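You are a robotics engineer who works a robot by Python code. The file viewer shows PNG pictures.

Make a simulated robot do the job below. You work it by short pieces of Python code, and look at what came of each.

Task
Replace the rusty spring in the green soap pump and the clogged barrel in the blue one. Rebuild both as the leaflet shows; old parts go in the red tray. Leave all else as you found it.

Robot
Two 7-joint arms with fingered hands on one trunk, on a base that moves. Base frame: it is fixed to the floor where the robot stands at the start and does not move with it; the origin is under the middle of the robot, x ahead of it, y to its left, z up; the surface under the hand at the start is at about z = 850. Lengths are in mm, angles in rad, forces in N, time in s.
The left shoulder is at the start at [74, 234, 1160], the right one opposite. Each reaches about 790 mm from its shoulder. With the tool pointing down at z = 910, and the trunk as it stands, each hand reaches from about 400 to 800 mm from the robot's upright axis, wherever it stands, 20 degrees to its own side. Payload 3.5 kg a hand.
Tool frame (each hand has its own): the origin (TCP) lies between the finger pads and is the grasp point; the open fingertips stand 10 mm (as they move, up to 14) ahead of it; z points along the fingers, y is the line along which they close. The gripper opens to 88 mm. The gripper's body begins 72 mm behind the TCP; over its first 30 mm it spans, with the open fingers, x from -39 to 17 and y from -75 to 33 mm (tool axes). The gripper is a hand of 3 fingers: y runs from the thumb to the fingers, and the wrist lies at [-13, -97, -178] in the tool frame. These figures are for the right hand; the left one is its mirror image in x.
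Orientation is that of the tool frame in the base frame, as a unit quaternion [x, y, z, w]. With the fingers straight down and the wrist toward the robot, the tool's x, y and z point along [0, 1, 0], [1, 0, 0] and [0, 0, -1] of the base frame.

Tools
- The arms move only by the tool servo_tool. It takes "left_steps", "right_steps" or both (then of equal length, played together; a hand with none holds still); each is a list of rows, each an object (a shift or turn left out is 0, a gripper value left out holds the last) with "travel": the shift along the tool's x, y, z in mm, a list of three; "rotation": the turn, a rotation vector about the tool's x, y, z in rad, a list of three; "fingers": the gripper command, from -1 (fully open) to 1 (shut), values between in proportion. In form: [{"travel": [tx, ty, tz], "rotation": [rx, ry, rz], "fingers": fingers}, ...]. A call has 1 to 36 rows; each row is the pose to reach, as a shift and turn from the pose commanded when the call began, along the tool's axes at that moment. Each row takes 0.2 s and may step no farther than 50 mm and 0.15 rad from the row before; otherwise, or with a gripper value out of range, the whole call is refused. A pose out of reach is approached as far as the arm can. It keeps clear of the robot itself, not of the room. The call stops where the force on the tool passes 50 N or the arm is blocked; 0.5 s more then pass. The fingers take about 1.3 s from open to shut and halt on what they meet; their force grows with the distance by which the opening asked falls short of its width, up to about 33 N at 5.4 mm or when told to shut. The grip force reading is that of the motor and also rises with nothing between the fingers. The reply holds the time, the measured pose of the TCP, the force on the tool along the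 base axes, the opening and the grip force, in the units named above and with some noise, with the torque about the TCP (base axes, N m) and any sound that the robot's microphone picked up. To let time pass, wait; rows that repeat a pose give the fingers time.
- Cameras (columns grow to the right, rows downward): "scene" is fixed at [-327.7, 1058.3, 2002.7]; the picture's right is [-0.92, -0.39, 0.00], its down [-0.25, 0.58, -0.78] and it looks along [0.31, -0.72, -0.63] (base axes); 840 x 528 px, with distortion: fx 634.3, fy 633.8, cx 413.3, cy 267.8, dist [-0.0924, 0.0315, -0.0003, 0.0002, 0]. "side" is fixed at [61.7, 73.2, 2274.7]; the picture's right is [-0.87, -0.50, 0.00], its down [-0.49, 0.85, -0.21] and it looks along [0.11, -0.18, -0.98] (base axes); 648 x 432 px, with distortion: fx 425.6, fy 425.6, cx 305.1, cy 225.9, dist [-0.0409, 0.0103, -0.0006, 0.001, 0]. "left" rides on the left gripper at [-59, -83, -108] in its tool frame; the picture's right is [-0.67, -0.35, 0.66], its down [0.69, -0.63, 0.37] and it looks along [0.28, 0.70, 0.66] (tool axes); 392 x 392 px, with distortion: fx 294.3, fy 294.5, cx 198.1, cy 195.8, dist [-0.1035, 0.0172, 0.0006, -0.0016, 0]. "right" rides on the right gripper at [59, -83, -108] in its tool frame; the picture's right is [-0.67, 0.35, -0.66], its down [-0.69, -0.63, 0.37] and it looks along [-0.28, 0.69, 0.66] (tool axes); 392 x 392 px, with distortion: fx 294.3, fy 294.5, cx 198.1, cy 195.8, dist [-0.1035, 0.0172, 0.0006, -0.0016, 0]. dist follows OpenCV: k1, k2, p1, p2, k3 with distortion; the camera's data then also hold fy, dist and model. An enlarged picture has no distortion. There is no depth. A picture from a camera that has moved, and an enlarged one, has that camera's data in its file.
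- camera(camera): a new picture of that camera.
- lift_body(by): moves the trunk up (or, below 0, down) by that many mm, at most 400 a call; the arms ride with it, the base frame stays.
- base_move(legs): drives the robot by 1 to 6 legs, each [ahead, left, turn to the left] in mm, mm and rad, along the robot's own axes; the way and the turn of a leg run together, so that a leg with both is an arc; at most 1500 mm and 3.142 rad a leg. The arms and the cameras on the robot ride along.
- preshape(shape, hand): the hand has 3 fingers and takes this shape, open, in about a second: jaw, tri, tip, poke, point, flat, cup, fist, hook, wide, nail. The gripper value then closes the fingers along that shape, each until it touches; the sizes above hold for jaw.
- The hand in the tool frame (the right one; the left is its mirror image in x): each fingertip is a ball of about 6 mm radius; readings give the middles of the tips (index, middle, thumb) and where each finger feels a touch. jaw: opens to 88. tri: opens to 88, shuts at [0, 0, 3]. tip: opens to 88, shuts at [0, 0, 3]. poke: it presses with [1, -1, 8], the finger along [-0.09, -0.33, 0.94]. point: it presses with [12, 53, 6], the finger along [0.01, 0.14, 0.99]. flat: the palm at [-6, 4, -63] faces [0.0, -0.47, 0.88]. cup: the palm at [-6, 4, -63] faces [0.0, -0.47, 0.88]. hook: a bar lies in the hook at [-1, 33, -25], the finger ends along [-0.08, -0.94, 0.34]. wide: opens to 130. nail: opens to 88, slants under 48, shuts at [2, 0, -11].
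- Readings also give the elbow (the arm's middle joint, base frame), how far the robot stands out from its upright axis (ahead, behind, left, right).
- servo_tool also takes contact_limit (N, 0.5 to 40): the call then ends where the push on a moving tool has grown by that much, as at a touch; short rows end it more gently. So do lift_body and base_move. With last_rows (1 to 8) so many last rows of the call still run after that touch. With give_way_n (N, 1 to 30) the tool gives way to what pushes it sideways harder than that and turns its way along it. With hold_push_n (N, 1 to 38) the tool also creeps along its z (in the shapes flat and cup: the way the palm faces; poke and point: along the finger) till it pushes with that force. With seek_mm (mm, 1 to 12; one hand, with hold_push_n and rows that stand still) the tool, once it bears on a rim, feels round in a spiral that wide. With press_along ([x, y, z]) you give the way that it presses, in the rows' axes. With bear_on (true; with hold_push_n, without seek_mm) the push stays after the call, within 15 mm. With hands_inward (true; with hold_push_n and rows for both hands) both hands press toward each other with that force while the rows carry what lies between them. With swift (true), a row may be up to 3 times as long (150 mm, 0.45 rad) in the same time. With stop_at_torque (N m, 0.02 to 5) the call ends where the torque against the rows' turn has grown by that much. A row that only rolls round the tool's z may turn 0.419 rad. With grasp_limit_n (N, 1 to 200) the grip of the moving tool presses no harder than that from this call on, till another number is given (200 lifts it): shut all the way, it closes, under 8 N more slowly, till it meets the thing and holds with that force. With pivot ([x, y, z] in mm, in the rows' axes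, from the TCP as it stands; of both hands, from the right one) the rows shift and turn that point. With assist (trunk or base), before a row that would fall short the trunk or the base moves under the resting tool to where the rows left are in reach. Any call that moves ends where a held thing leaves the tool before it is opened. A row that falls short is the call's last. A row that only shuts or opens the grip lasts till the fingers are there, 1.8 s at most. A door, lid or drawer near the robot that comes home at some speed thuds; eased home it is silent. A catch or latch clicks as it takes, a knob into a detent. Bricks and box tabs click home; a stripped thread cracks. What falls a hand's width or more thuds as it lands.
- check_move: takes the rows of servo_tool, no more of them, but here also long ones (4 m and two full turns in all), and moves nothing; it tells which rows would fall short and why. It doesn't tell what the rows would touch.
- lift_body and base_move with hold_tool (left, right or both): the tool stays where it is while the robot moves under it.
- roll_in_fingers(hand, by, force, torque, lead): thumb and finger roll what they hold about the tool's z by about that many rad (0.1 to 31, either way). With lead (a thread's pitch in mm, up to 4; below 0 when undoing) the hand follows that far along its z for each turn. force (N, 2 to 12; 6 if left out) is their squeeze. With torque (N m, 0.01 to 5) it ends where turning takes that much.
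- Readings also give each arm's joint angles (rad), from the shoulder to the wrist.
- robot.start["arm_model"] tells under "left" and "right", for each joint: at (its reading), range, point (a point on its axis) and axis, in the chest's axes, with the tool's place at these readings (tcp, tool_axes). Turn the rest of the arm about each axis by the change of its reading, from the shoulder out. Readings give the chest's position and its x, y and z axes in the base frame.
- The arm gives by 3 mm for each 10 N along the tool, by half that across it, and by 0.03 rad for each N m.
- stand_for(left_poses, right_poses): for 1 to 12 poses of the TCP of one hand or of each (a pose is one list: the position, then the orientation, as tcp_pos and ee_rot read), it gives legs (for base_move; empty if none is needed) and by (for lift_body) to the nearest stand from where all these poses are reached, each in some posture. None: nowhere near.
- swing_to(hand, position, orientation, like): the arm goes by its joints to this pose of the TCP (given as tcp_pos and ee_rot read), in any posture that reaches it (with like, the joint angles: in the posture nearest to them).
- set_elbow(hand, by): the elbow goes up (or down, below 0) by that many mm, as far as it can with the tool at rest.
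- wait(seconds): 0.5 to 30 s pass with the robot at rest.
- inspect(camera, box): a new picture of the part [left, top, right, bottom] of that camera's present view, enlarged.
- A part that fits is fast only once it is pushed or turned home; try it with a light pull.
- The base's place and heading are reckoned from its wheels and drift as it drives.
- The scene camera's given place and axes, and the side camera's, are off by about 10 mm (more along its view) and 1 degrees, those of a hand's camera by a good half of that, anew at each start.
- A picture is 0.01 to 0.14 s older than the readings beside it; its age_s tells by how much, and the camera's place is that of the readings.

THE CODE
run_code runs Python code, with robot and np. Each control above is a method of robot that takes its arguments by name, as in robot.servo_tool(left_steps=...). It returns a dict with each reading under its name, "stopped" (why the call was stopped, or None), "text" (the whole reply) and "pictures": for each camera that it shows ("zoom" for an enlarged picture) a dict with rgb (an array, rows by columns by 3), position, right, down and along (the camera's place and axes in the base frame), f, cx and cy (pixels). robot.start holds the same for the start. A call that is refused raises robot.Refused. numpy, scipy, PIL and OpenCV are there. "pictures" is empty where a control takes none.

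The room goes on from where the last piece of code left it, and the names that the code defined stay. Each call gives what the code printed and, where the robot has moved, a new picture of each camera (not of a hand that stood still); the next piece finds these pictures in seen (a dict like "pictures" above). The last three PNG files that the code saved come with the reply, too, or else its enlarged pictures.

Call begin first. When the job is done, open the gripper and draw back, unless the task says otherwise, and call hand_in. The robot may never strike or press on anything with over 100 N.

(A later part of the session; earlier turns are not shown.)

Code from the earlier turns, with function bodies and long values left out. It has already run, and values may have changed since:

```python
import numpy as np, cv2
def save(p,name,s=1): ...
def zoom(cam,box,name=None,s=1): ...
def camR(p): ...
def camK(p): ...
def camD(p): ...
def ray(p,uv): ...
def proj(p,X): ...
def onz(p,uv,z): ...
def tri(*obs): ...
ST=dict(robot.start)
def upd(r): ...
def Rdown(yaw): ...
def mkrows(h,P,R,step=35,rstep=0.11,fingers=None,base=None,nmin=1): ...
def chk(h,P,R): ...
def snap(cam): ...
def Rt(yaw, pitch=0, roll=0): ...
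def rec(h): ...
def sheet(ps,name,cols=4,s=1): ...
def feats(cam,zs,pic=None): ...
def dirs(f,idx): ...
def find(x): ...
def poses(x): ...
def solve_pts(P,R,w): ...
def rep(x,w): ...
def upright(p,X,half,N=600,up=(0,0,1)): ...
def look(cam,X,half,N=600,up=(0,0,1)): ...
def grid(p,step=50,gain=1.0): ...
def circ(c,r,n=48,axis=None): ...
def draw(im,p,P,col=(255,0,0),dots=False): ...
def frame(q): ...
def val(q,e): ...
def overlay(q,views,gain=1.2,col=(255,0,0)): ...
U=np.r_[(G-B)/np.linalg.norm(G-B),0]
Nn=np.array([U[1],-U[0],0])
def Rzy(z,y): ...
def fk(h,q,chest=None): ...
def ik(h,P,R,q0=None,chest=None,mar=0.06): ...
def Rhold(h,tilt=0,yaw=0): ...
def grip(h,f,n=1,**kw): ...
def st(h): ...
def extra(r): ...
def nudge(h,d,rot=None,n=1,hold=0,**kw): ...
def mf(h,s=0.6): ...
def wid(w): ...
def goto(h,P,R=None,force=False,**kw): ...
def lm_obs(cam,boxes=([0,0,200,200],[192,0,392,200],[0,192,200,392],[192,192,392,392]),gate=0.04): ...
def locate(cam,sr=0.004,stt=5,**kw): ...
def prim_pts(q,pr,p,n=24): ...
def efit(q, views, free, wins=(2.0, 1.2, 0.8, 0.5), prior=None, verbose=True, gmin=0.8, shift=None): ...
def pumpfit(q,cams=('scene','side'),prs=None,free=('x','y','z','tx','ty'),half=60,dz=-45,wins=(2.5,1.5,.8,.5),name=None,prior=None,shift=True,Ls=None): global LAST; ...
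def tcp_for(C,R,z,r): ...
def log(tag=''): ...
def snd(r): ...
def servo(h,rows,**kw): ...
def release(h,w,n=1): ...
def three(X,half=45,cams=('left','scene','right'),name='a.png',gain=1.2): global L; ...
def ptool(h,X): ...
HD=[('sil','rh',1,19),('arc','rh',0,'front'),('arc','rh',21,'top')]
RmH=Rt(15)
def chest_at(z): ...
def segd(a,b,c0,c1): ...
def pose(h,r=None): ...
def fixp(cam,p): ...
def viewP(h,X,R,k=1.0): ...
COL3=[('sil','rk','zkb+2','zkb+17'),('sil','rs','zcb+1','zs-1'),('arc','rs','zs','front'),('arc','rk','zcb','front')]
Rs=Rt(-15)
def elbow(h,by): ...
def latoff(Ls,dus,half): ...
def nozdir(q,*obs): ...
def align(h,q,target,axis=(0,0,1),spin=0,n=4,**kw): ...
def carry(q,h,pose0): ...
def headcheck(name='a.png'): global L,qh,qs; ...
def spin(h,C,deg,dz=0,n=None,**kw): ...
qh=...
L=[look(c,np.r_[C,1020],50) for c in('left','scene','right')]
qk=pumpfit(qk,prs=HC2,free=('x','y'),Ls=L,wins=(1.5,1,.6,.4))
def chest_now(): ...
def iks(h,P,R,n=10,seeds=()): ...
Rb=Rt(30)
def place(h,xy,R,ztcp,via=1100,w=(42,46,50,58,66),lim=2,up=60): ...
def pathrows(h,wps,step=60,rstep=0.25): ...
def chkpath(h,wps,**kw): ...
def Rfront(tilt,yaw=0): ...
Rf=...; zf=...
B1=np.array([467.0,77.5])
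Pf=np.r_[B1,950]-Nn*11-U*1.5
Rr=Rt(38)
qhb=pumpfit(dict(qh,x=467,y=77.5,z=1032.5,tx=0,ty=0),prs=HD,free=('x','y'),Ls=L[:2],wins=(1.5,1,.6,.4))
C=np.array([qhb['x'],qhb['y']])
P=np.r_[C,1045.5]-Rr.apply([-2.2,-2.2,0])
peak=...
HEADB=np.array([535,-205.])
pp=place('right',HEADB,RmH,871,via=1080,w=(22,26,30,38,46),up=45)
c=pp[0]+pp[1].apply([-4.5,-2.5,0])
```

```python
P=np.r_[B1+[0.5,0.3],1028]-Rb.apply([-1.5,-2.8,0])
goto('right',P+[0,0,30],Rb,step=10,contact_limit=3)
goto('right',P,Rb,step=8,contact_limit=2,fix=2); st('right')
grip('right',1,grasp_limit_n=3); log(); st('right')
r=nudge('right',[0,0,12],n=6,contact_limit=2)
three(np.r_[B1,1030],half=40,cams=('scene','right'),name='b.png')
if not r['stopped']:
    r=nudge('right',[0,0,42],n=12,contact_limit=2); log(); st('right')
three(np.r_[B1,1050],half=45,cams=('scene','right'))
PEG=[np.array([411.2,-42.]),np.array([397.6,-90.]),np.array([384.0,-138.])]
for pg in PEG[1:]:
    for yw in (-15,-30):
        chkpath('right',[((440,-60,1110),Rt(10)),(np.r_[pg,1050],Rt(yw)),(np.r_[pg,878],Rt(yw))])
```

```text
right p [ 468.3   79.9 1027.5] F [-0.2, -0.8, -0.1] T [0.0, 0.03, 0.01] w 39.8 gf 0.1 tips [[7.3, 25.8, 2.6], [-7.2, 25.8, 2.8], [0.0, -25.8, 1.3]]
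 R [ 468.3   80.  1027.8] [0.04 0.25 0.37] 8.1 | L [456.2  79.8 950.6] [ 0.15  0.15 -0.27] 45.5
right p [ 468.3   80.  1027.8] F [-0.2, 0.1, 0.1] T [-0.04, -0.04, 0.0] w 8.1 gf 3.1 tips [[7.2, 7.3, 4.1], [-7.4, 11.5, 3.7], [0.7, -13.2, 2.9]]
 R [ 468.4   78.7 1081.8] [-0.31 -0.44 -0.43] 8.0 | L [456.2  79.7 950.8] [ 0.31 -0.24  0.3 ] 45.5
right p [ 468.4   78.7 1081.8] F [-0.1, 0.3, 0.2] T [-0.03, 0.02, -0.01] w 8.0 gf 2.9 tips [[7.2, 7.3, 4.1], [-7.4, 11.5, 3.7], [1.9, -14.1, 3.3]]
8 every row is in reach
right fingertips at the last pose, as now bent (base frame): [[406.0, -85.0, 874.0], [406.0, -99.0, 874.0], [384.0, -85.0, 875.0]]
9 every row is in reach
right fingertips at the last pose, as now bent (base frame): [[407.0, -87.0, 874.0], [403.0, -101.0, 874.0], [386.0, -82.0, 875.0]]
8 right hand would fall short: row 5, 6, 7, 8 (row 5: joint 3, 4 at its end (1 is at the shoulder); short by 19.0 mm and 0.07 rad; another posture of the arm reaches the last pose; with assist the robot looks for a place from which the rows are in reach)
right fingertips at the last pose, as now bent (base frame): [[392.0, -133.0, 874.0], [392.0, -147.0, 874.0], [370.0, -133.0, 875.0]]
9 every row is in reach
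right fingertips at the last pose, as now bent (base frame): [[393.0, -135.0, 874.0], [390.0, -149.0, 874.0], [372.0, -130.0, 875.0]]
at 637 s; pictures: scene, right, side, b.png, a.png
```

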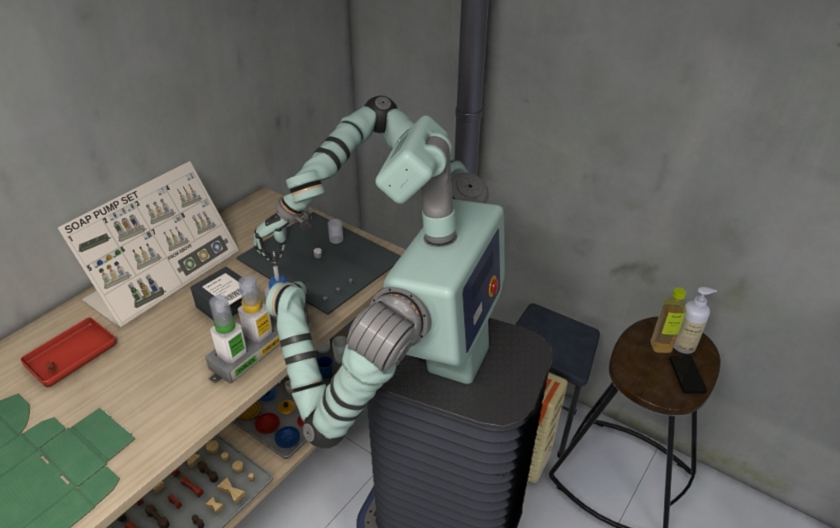

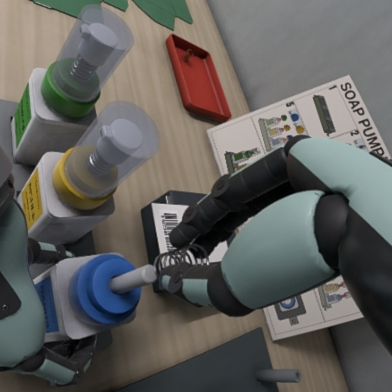

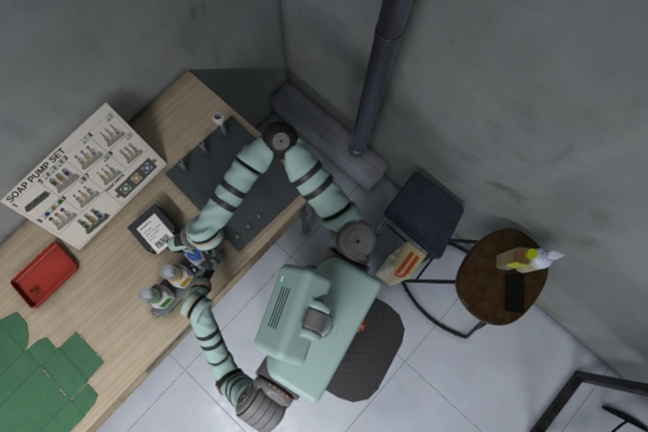

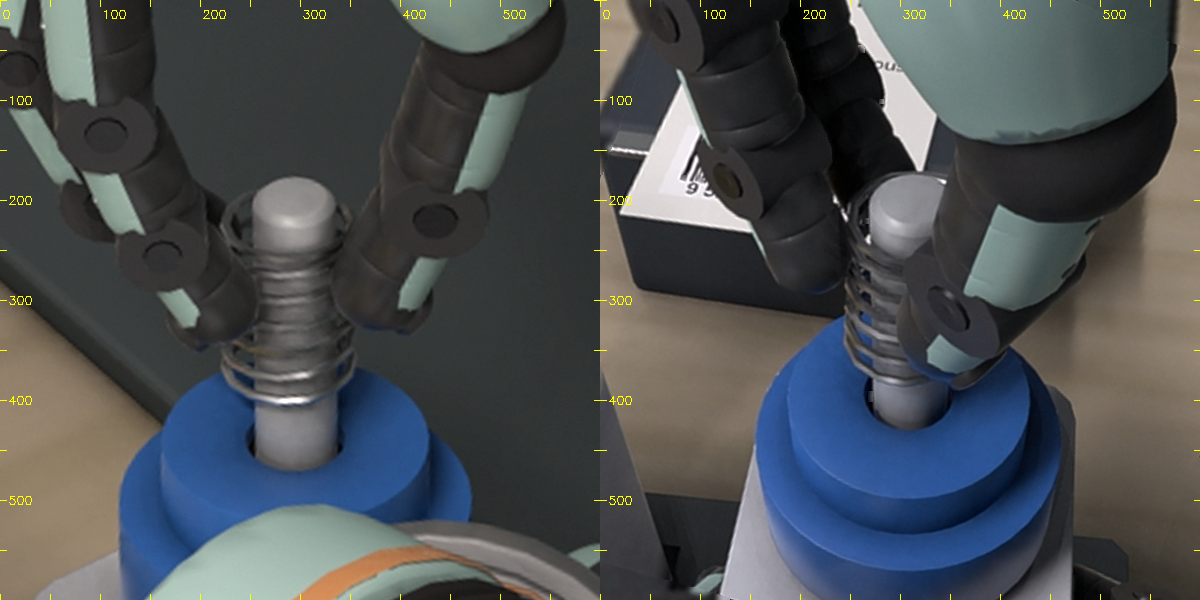

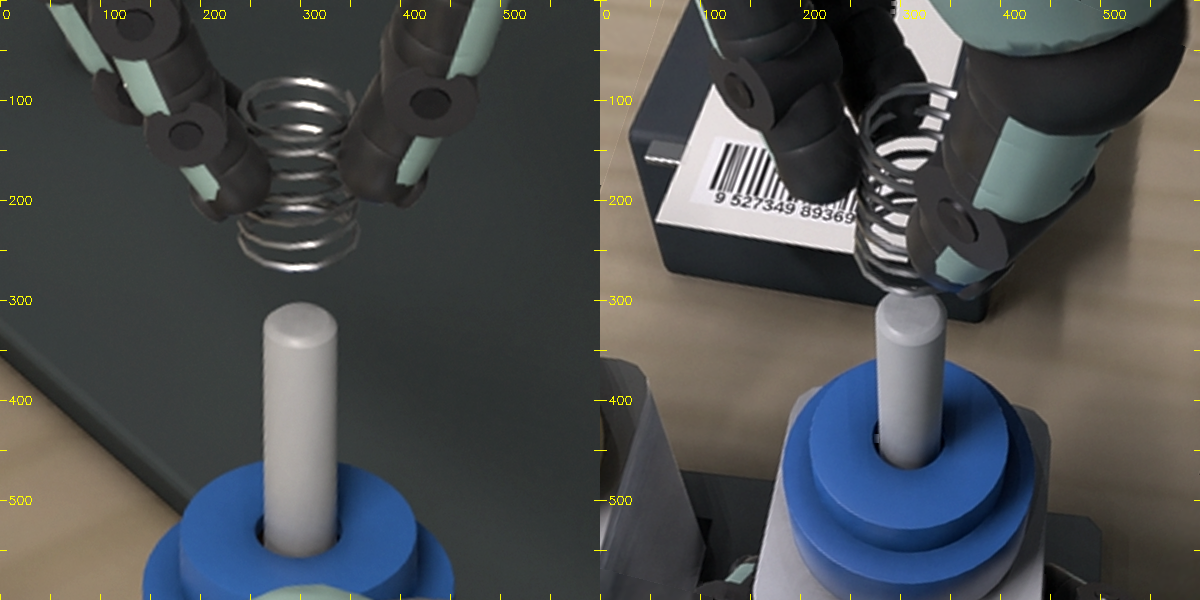

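```python
sp_tool=np.array([-2,-2.3,20.7])
goto('right',np.r_[460,20,1115],Rt(22)); goto('right',np.r_[440,-80,1110],Rt(10))
goto('right',np.r_[PEG[1],1050],Rs)
P=np.r_[PEG[1],869.5+7]-Rs.apply(sp_tool)
goto('right',P+[0,0,40],Rs,step=25,contact_limit=3)
goto('right',P,Rs,step=10,contact_limit=2,fix=1); print(ST['right_joint angles'])
three(np.r_[PEG[1],875],half=30,cams=('scene','right','left'),gain=1.5)
```

```text
goto err right [-2.7 -3.1 -0.7] [ 0.13  0.34 -0.18]
goto err right [2.6 2.  0. ] [-0.2  -0.3   0.05]
goto err right [-1.84  1.96  0.4 ] [0.09 0.07 0.05]
[1.981, 0.798, -2.278, 2.377, -2.869, 1.419, -0.995]
at 647 s; pictures: scene, right, side, a.png
```

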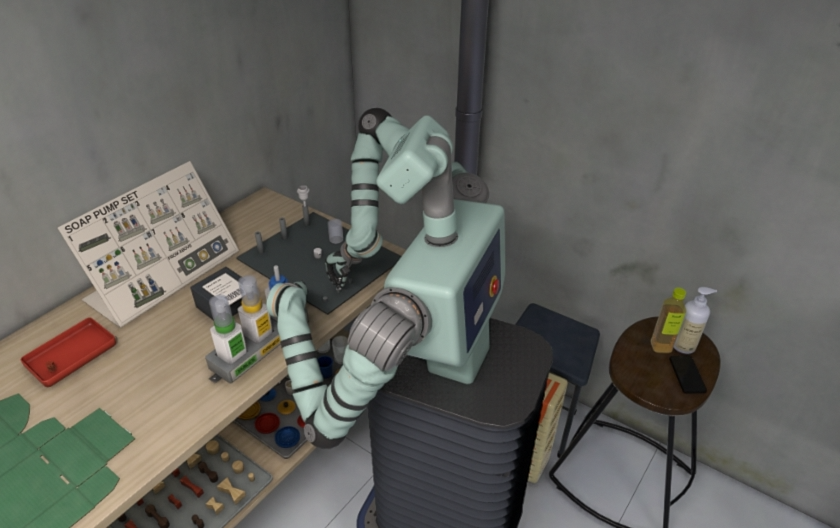

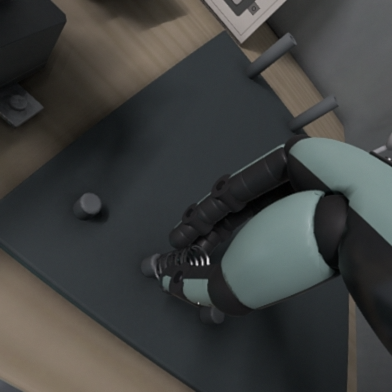

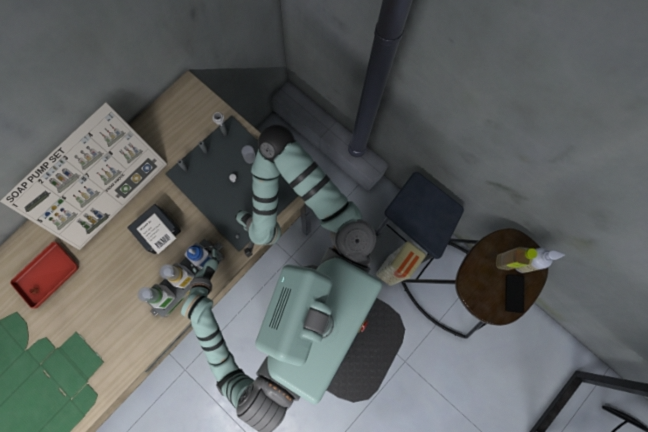

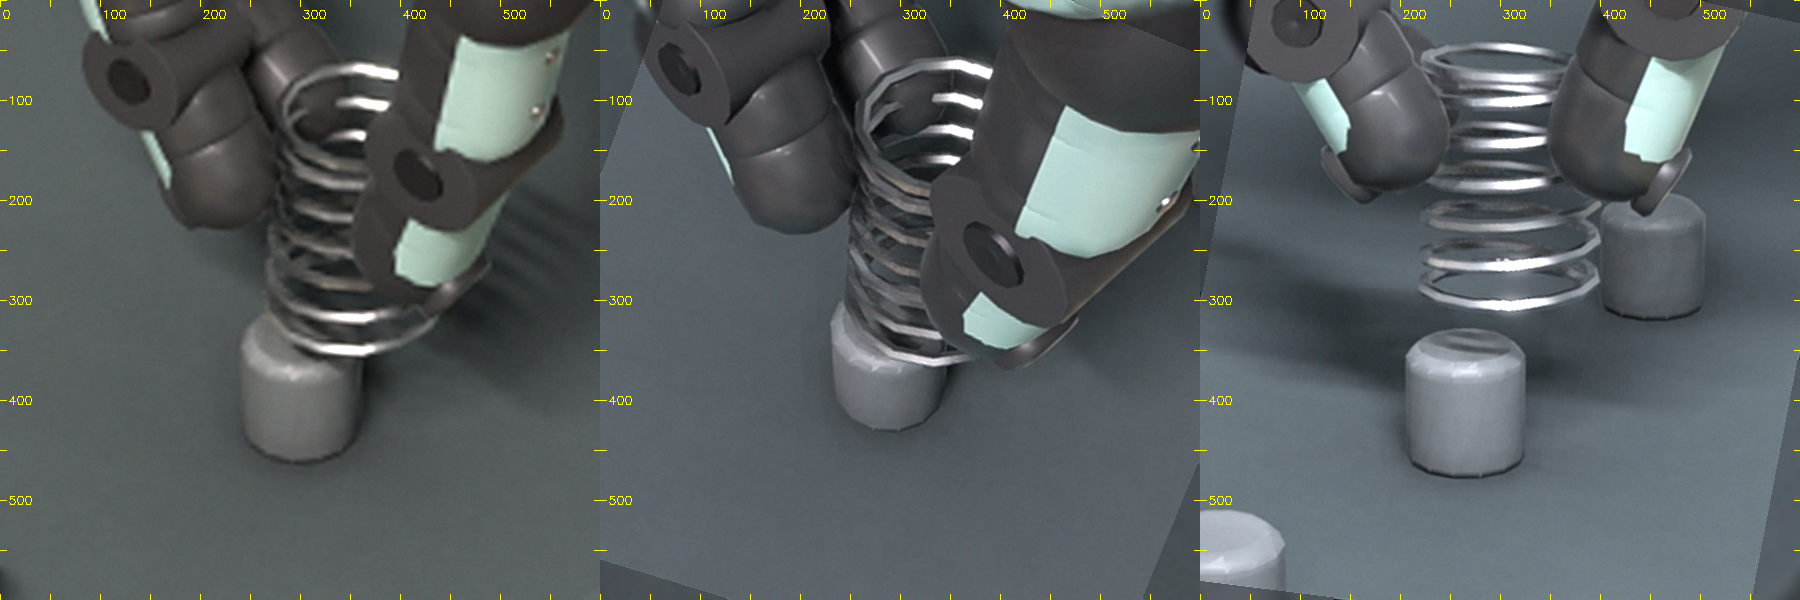

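```python
print(pose('right')[0]-P)
d=latoff(L,[52,47,44.5],30)
tgt=pose('right')[0]-d+[0,0,-3]
goto('right',tgt,fix=1,contact_limit=2); print(pose('right')[0]-tgt,ST['right_joint angles'])
three(np.r_[PEG[1],875],half=30,cams=('scene','right','left'),gain=1.5)
```

```text
[-1.44 -0.44  0.  ]
offset [-4.15 -2.68] res [-0.26  0.2   0.07]
[ 0.15 -0.08 -1.8 ] [1.969, 0.782, -2.269, 2.351, -2.862, 1.412, -0.998]
at 649 s; pictures: scene, right, side, a.png
```

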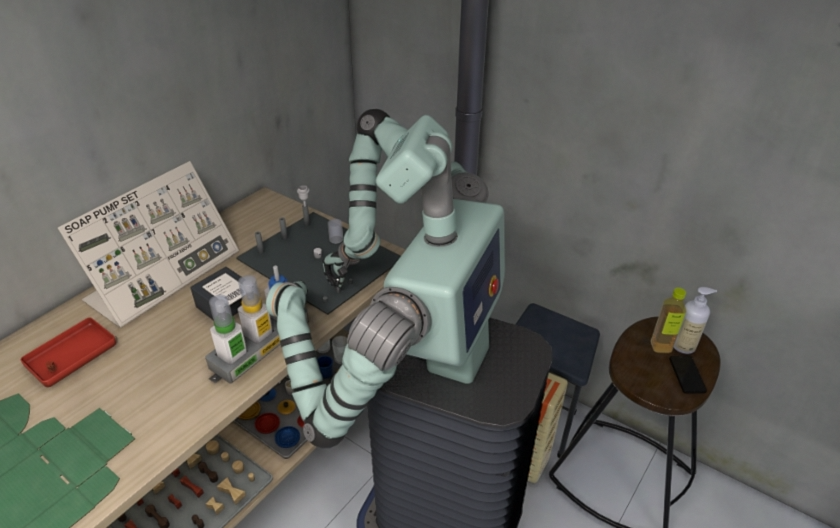

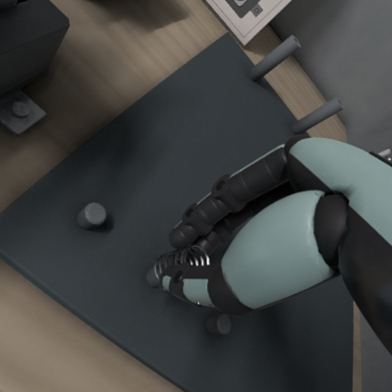

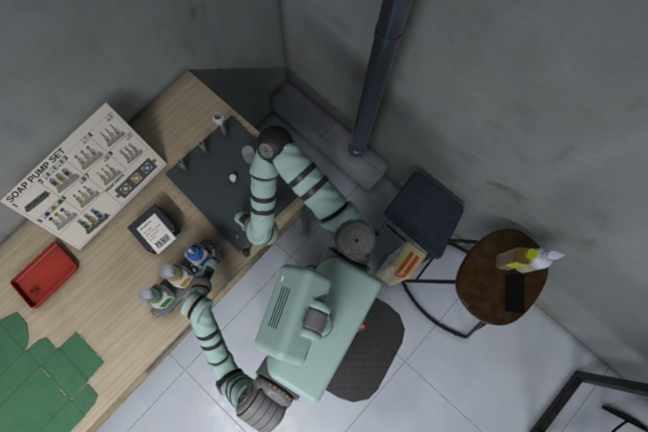

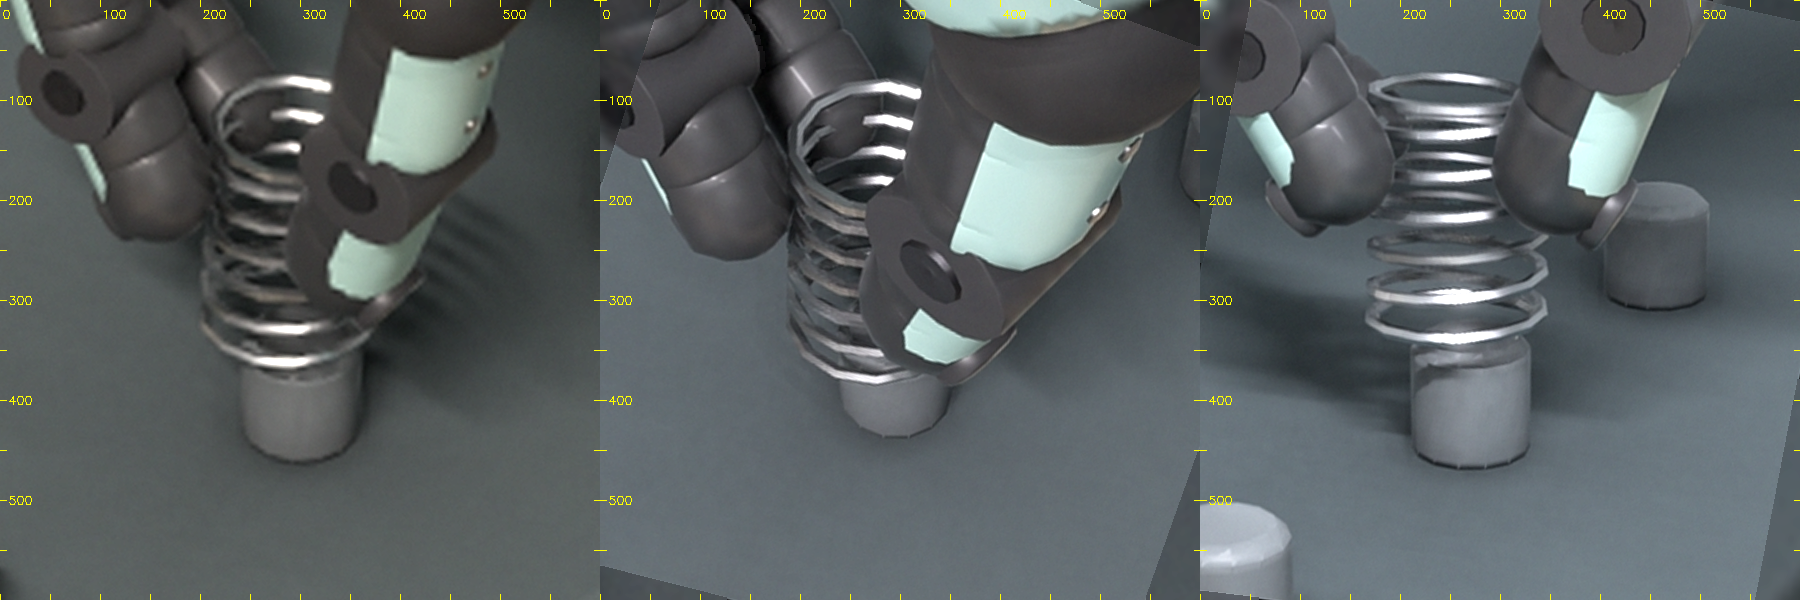

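```python
d=latoff(L,[-11,-15,-13],30)
r=nudge('right',-d*0.9+[0,0,-1],n=2,contact_limit=1.5)
r=nudge('right',[0,0,-17],n=17,contact_limit=1.5); log()
three(np.r_[PEG[1],872],half=30,cams=('scene','right','left'),gain=1.5,name='b.png')
if pose('right')[0][2]<881:
    spB_put=pose('right')
    servo('right',[{'fingers':wid(x)} for x in (18,22,28,34,40)])
    nudge('right',[0,0,50],n=6,contact_limit=2)
    three(np.r_[PEG[1],872],half=30,cams=('scene','right','left'),gain=1.5)
```

```text
offset [1.19 0.59] res [-0.22  0.19  0.03]
   > stopped in row 16 (right hand): the force on the tool changed by as much as was asked; the commanded pose now lies on the row's line, as far along as the tool got
 R [400.4 -87.  879.3] [-0.3  -0.22 -0.35] 6.7 | L [456.   78.8 948.9] [-0.46 -0.12  0.09] 45.4
at 659 s; pictures: scene, right, side, b.png, a.png
```

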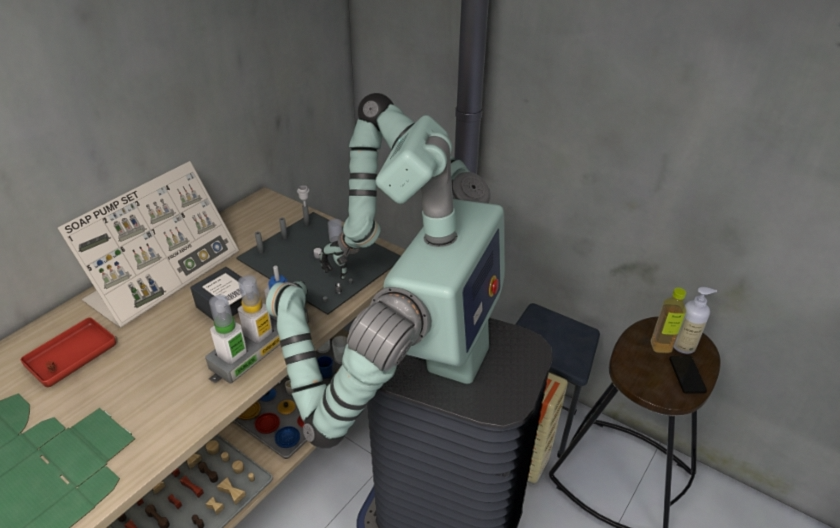

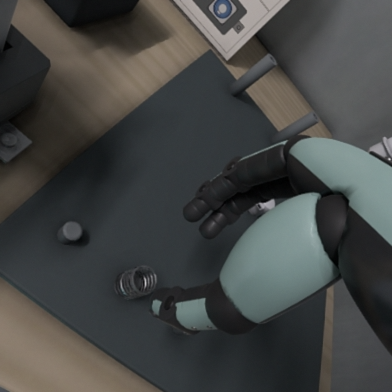

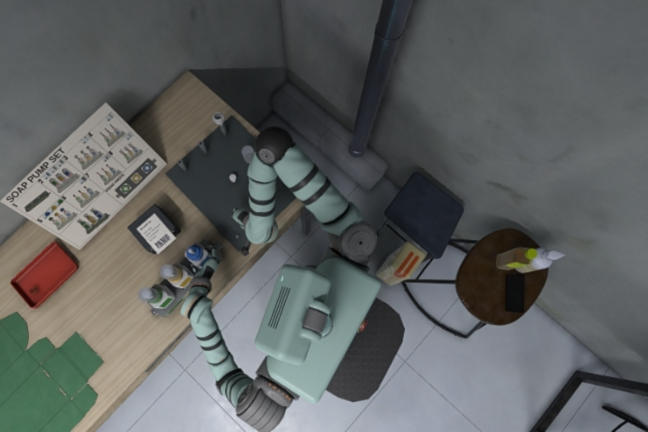

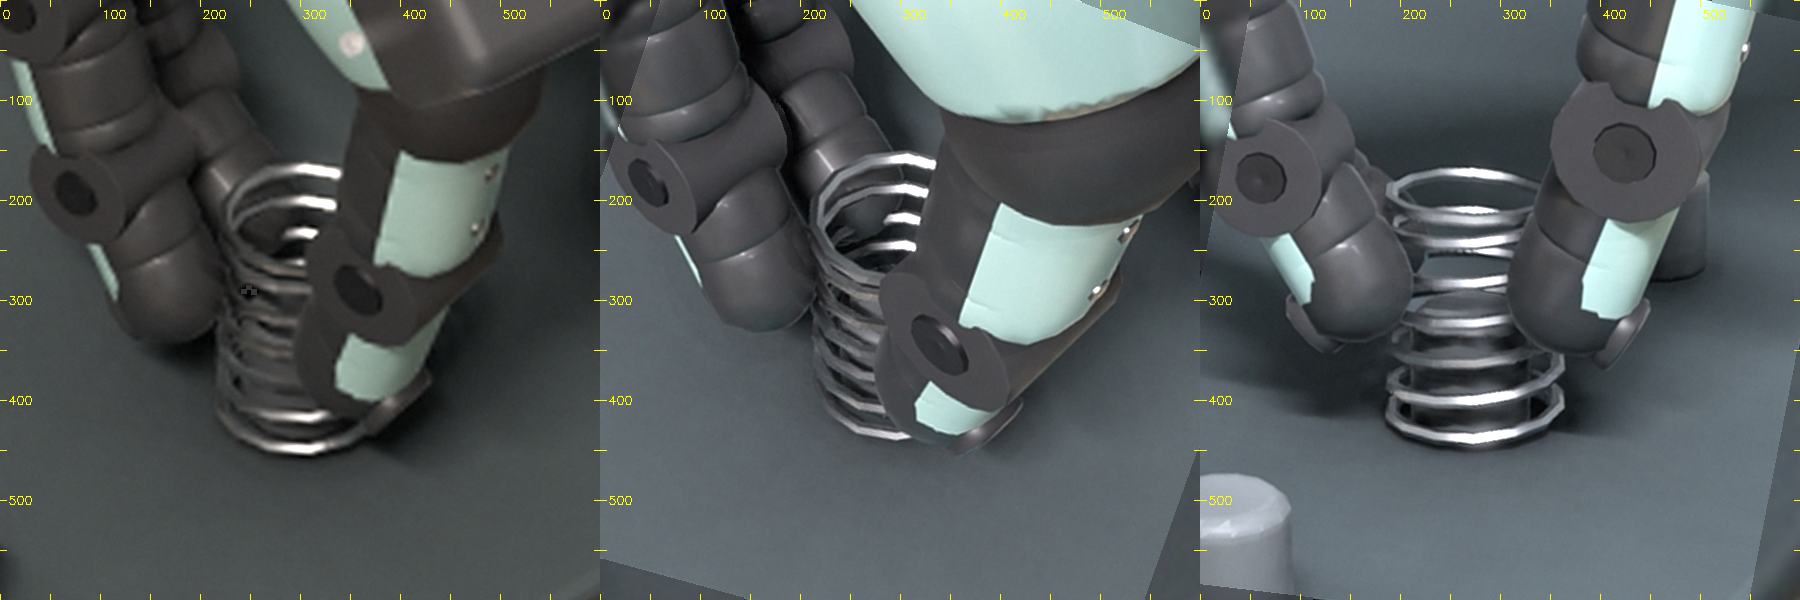

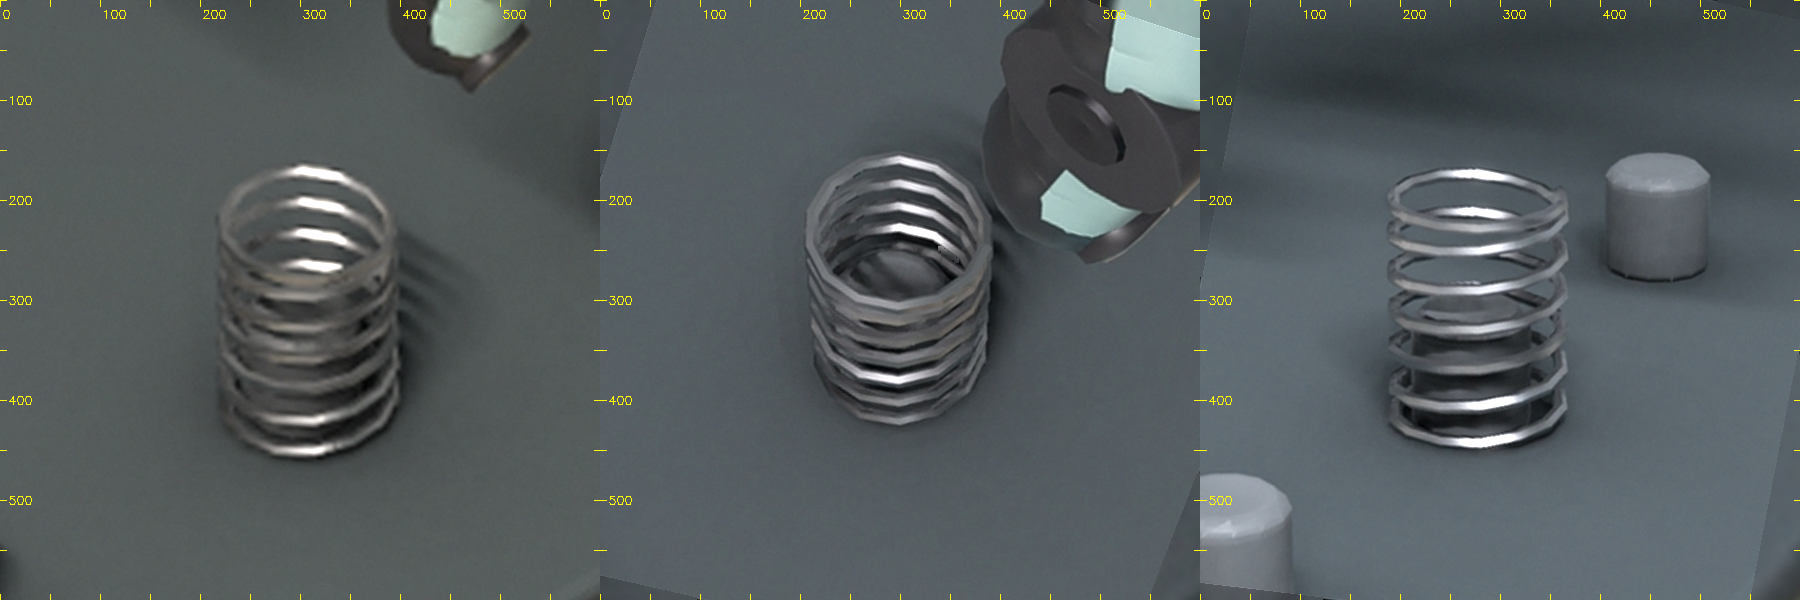

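```python
goto('right',np.r_[405,-90,1050],Rs); goto('right',np.r_[450,-50,1120],Rt(15))
Pf2=np.r_[B1,920]-Nn*9-U*1.5
print(chk('left',Pf2,Rf))
for yw in (40,55,65,78):
    chkpath('right',[(np.r_[B1,1120],Rt(yw)),(np.r_[B1,991],Rt(yw))])
ims=[]
for cam,box in (('scene',[88,245,135,292]),):
    p=zoom(cam,box,'a.png')
```

```text
every row is in reach
left fingertips at the last pose, as now bent (base frame): [[448.0, 48.0, 913.0], [458.0, 46.0, 925.0], [466.0, 107.0, 919.0]]
6 every row is in reach
right fingertips at the last pose, as now bent (base frame): [[479.0, 99.0, 987.0], [488.0, 89.0, 986.0], [444.0, 59.0, 987.0]]
6 every row is in reach
right fingertips at the last pose, as now bent (base frame): [[473.0, 103.0, 987.0], [484.0, 95.0, 986.0], [449.0, 55.0, 987.0]]
7 right hand would fall short: row 4, 5, 6 (row 4: joint 7 at its end (1 is at the shoulder); short by 20.0 mm and 0.14 rad; another posture of the arm reaches the last pose; with assist the robot looks for a place from which the rows are in reach)
right fingertips at the last pose, as now bent (base frame): [[468.0, 104.0, 987.0], [481.0, 98.0, 986.0], [453.0, 52.0, 987.0]]
8 right hand would fall short: row 4, 5, 6, 7, 8 (row 4: joint 7 at its end (1 is at the shoulder); short by 20.0 mm and 0.175 rad; another posture of the arm reaches the last pose; with assist the robot looks for a place from which the rows are in reach)
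right fingertips at the last pose, as now bent (base frame): [[462.0, 104.0, 987.0], [476.0, 101.0, 986.0], [459.0, 51.0, 987.0]]
at 662 s; pictures: scene, right, side, a.png
```

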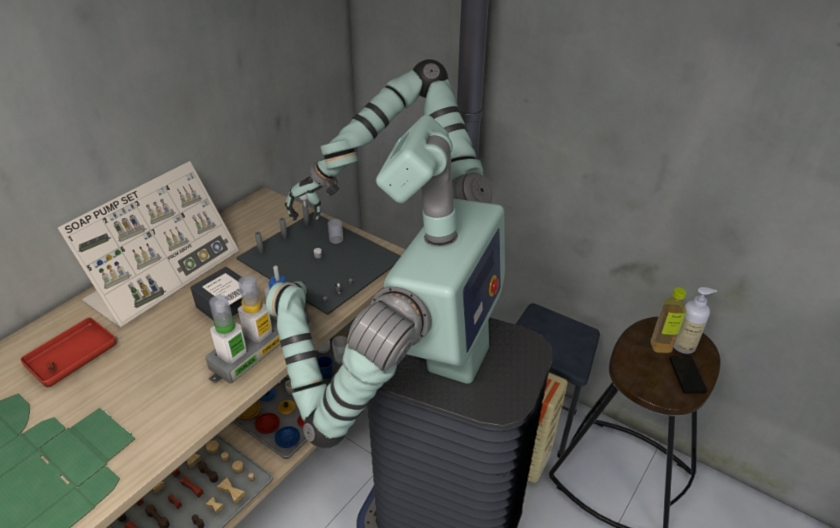

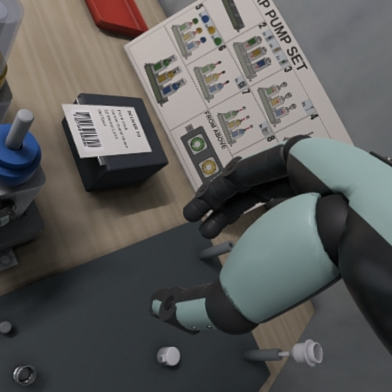

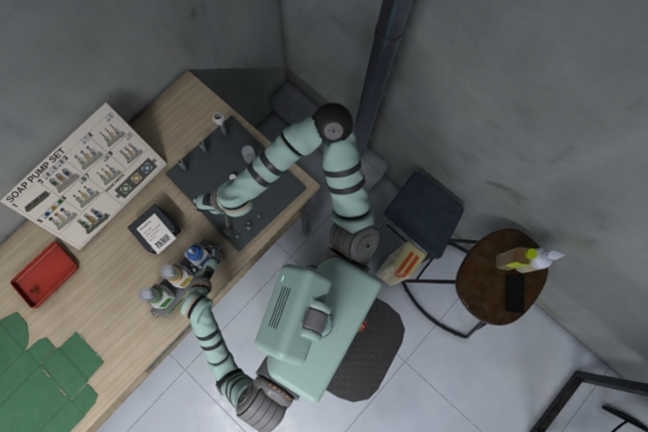

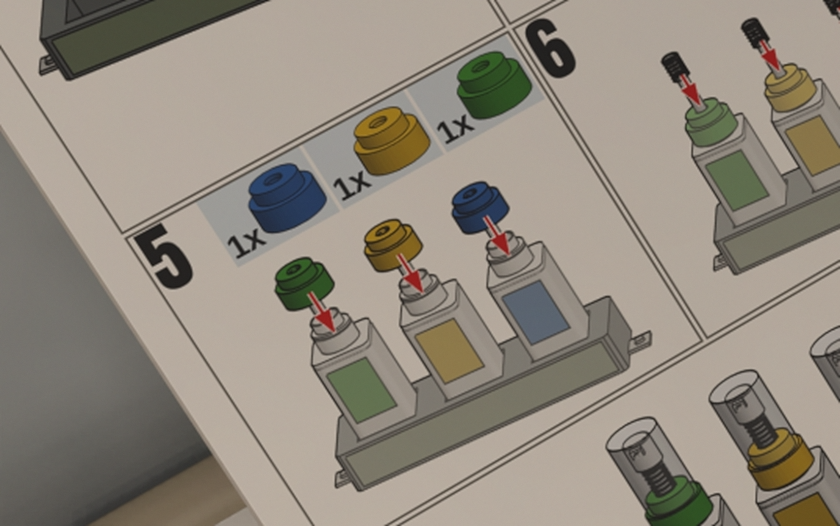

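```python
servo('left',[{'fingers':wid(x)} for x in (56,60,66)],grasp_limit_n=6)
Pf2=np.r_[B1,922]-Nn*9-U*1.5
goto('left',Pf2,Rf,step=6,contact_limit=3,fix=2); print(ST['left_elbow'])
grip('left',1,grasp_limit_n=6); grip('left',1,grasp_limit_n=28); log(); st('left')
Rk=Rt(50)
grip('right',wid(66),grasp_limit_n=6)
goto('right',np.r_[B1,1120],Rk); goto('right',np.r_[B1,1070],Rk,step=15,contact_limit=3)
qkB=pumpfit(dict(qk,x=467,y=77.5,z=1060.2,tx=0,ty=0),cams=('scene','right'),prs=COL3,free=('x','y'),half=45,dz=-55,wins=(2,1.5,1,.6,.4),name='b.png')
C=np.array([qkB['x'],qkB['y']])
P=np.r_[C,991.5]-Rk.apply([-0.5,-2,0])
goto('right',P+[0,0,30],Rk,step=10,contact_limit=3,fix=1); st('right')
three(np.r_[B1,1000],half=80,cams=('scene','right','left'))
```

```text
[160.8, 359.4, 899.8]
 R [ 450.2  -49.7 1121.1] [ 0.19  0.01 -0.09] 38.9 | L [456.3  76.1 921.5] [ 0.17  0.06 -0.09] 47.6
left p [456.3  76.1 921.5] F [-0.5, 1.0, 0.6] T [0.01, 0.01, -0.01] w 47.6 gf 28.1 tips [[-8.0, 28.1, 3.6], [7.5, 27.9, 2.9], [0.3, -33.4, 3.1]]
goto err right [-1.5  1.1 -0.9] [-0.1   0.4   0.27]
goto err right [-0.4 -2.1 -0.6] [0.   0.   0.23]
{'x': 466.57, 'y': 77.02} med 0.05 inl 0.84 shifts [-0.05  0.12  0.8  -0.46]
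right p [ 467.8   78.8 1021.9] F [0.6, 0.6, -0.3] T [0.01, -0.02, 0.02] w 65.8 gf 0.0 tips [[6.5, 37.4, 3.8], [-6.9, 38.4, 3.8], [-1.1, -40.4, 3.3]]
at 677 s; pictures: scene, right, left, side, b.png, a.png
```

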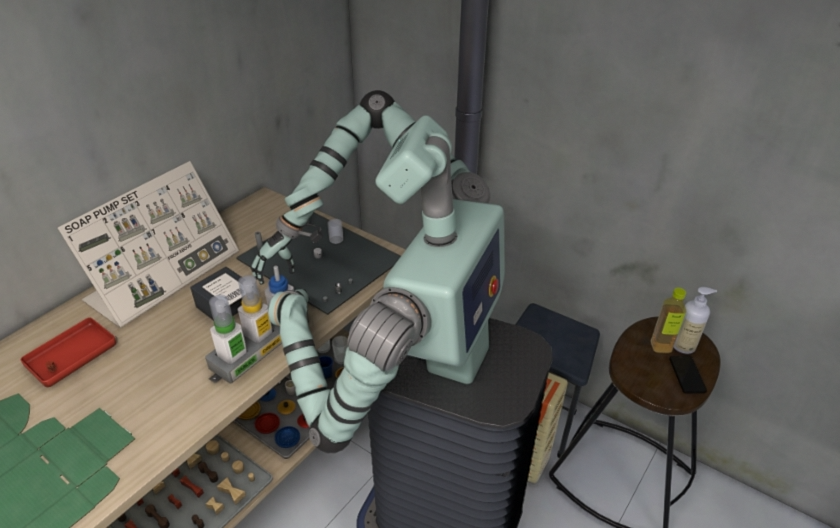

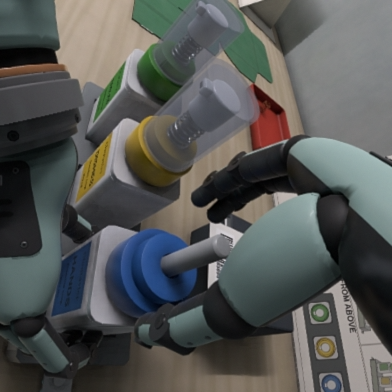

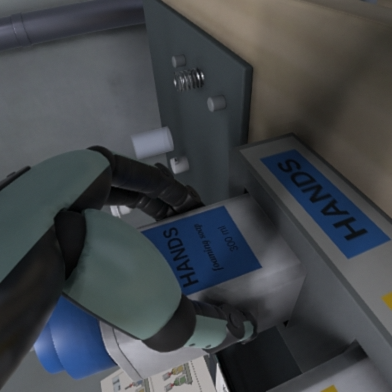

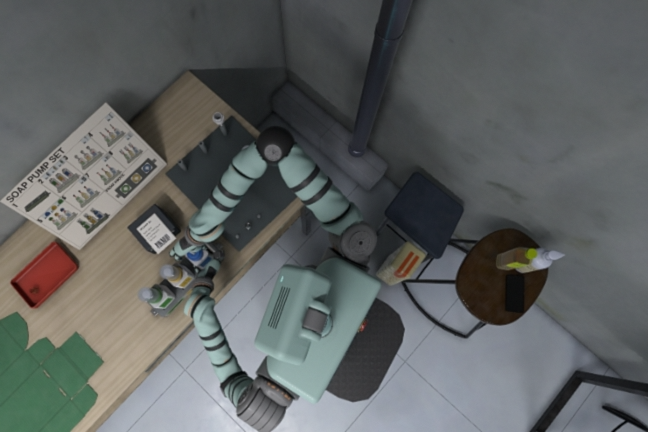

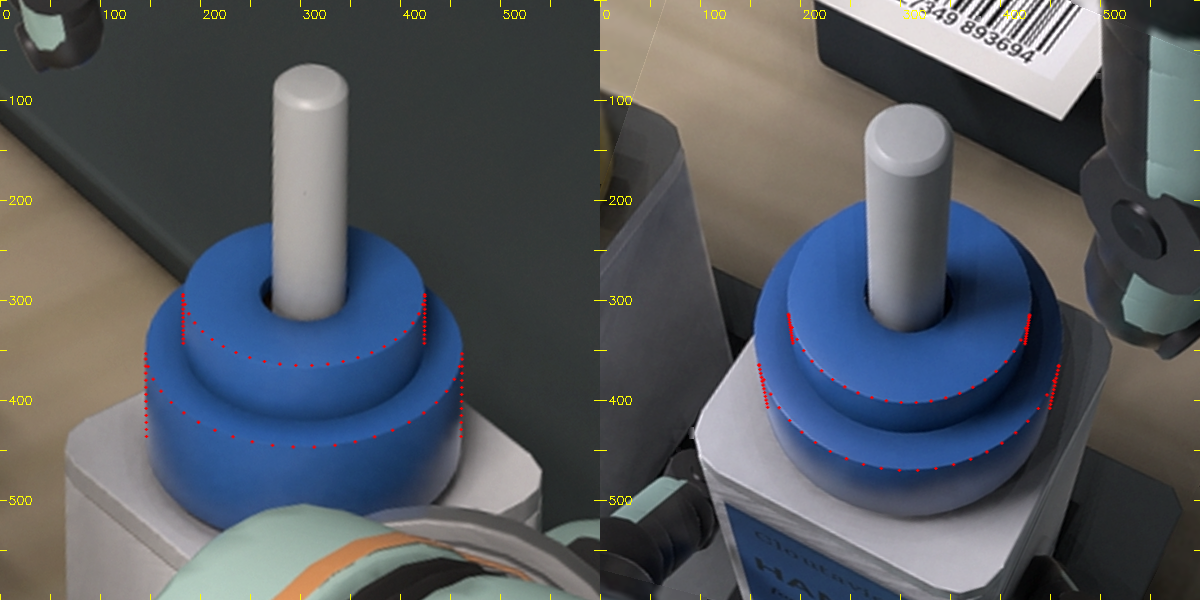

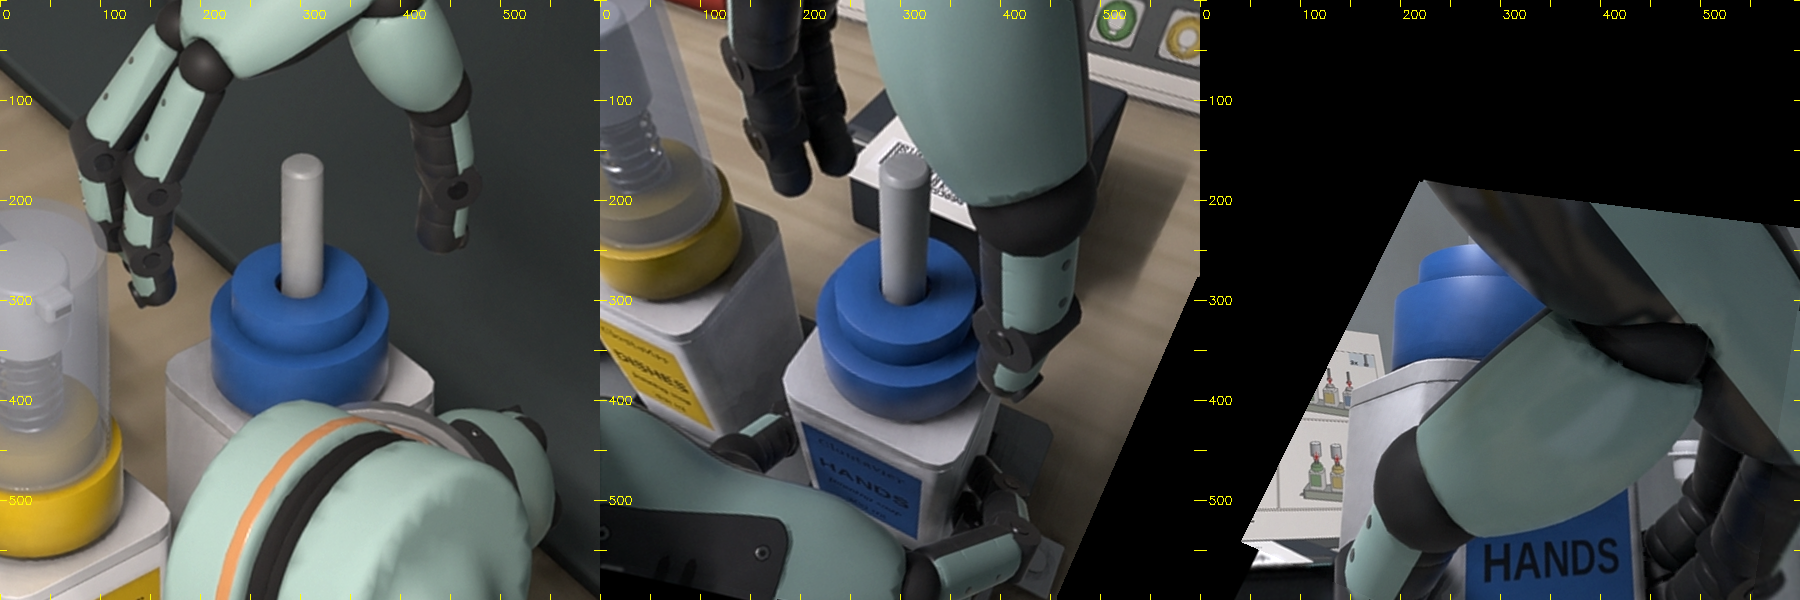

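```python
goto('right',P,Rk,step=6,contact_limit=3,fix=2); st('right')
grip('right',1,grasp_limit_n=6); r=grip('right',1,grasp_limit_n=20); log(); st('right'); print(r.get('right_touch'))
collar_pose=pose('right')
peak=0
for i in range(10):
    r=nudge('right',[0,0,1.5],n=2,contact_limit=10); rr=log(i); snd(rr)
    fz=-rr['right_mean force'][2]; peak=max(peak,fz)
    if r['stopped'] or fz>14 or (peak>4 and fz<1.5) or (i>3 and peak<1.5): break
st('right')
three(np.r_[B1,1000],half=60,cams=('scene','right','left'))
```

```text
right p [466.3  77.9 991.5] F [0.8, 0.0, -0.2] T [0.03, -0.03, -0.02] w 65.8 gf 0.0 tips [[6.5, 37.4, 3.8], [-6.9, 38.4, 3.8], [-1.1, -40.4, 3.3]]
 R [466.3  78.5 991.6] [1.01 0.36 0.66] 37.5 | L [456.1  76.3 921.8] [-0.84 -0.92  1.56] 42.8
right p [466.3  78.5 991.6] F [1.3, 0.2, -0.8] T [0.0, -0.03, -0.02] w 37.5 gf 14.2 tips [[7.0, 23.8, 2.4], [-7.9, 25.2, 2.9], [0.4, -27.5, 3.3]]
[[6.7, 20.5, 3.0], [-6.0, 22.3, 2.9], [-0.1, -24.2, 2.2]]
0 R [466.3  79.  993.1] [-0.1  -0.06 -1.3 ] 37.8 | L [455.3  76.5 922.8] [-0.49  0.21  2.66] 42.8
1 R [466.9  78.3 995. ] [ 0.11 -0.15 -5.05] 35.6 | L [456.6  76.1 923.4] [-0.04 -0.35  3.76] 42.8
2 R [465.6  78.4 995.5] [-0.17  0.53 -6.78] 34.9 | L [455.4  75.7 923.7] [ 0.48 -0.24  5.76] 42.8
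3 R [466.3  79.5 994.4] [-0.11 -0.57 -8.18] 35.0 | L [455.5  75.9 924.1] [0.4  0.78 7.14] 43.0
4 R [466.1  78.2 996.7] [ -0.37   0.17 -10.38] 34.8 | L [455.3  76.6 925.2] [0.52 0.12 9.65] 43.0
5 R [465.6  79.1 997.7] [ -0.19   0.2  -11.61] 34.5 | L [455.3  76.3 926.4] [ 1.1   0.07 11.08] 43.1
6 R [466.2  78.6 999.4] [ -1.56  -0.33 -13.52] 34.5 | L [455.7  76.2 925.9] [ 0.96  0.01 12.72] 42.7
7 R [466.3  78.3 999.1] [ -0.8  -0.5 -15. ] 34.5 | L [455.8  76.2 926.3] [ 1.54  0.3  14.15] 42.7
right p [466.3  78.3 999.1] F [-1.0, -0.2, -14.5] T [0.0, -0.01, 0.02] w 34.5 gf 20.2 tips [[8.4, 23.8, 4.6], [-7.9, 23.7, 3.2], [0.2, -28.2, 3.1]]
at 692 s; pictures: scene, right, left, side, a.png
```

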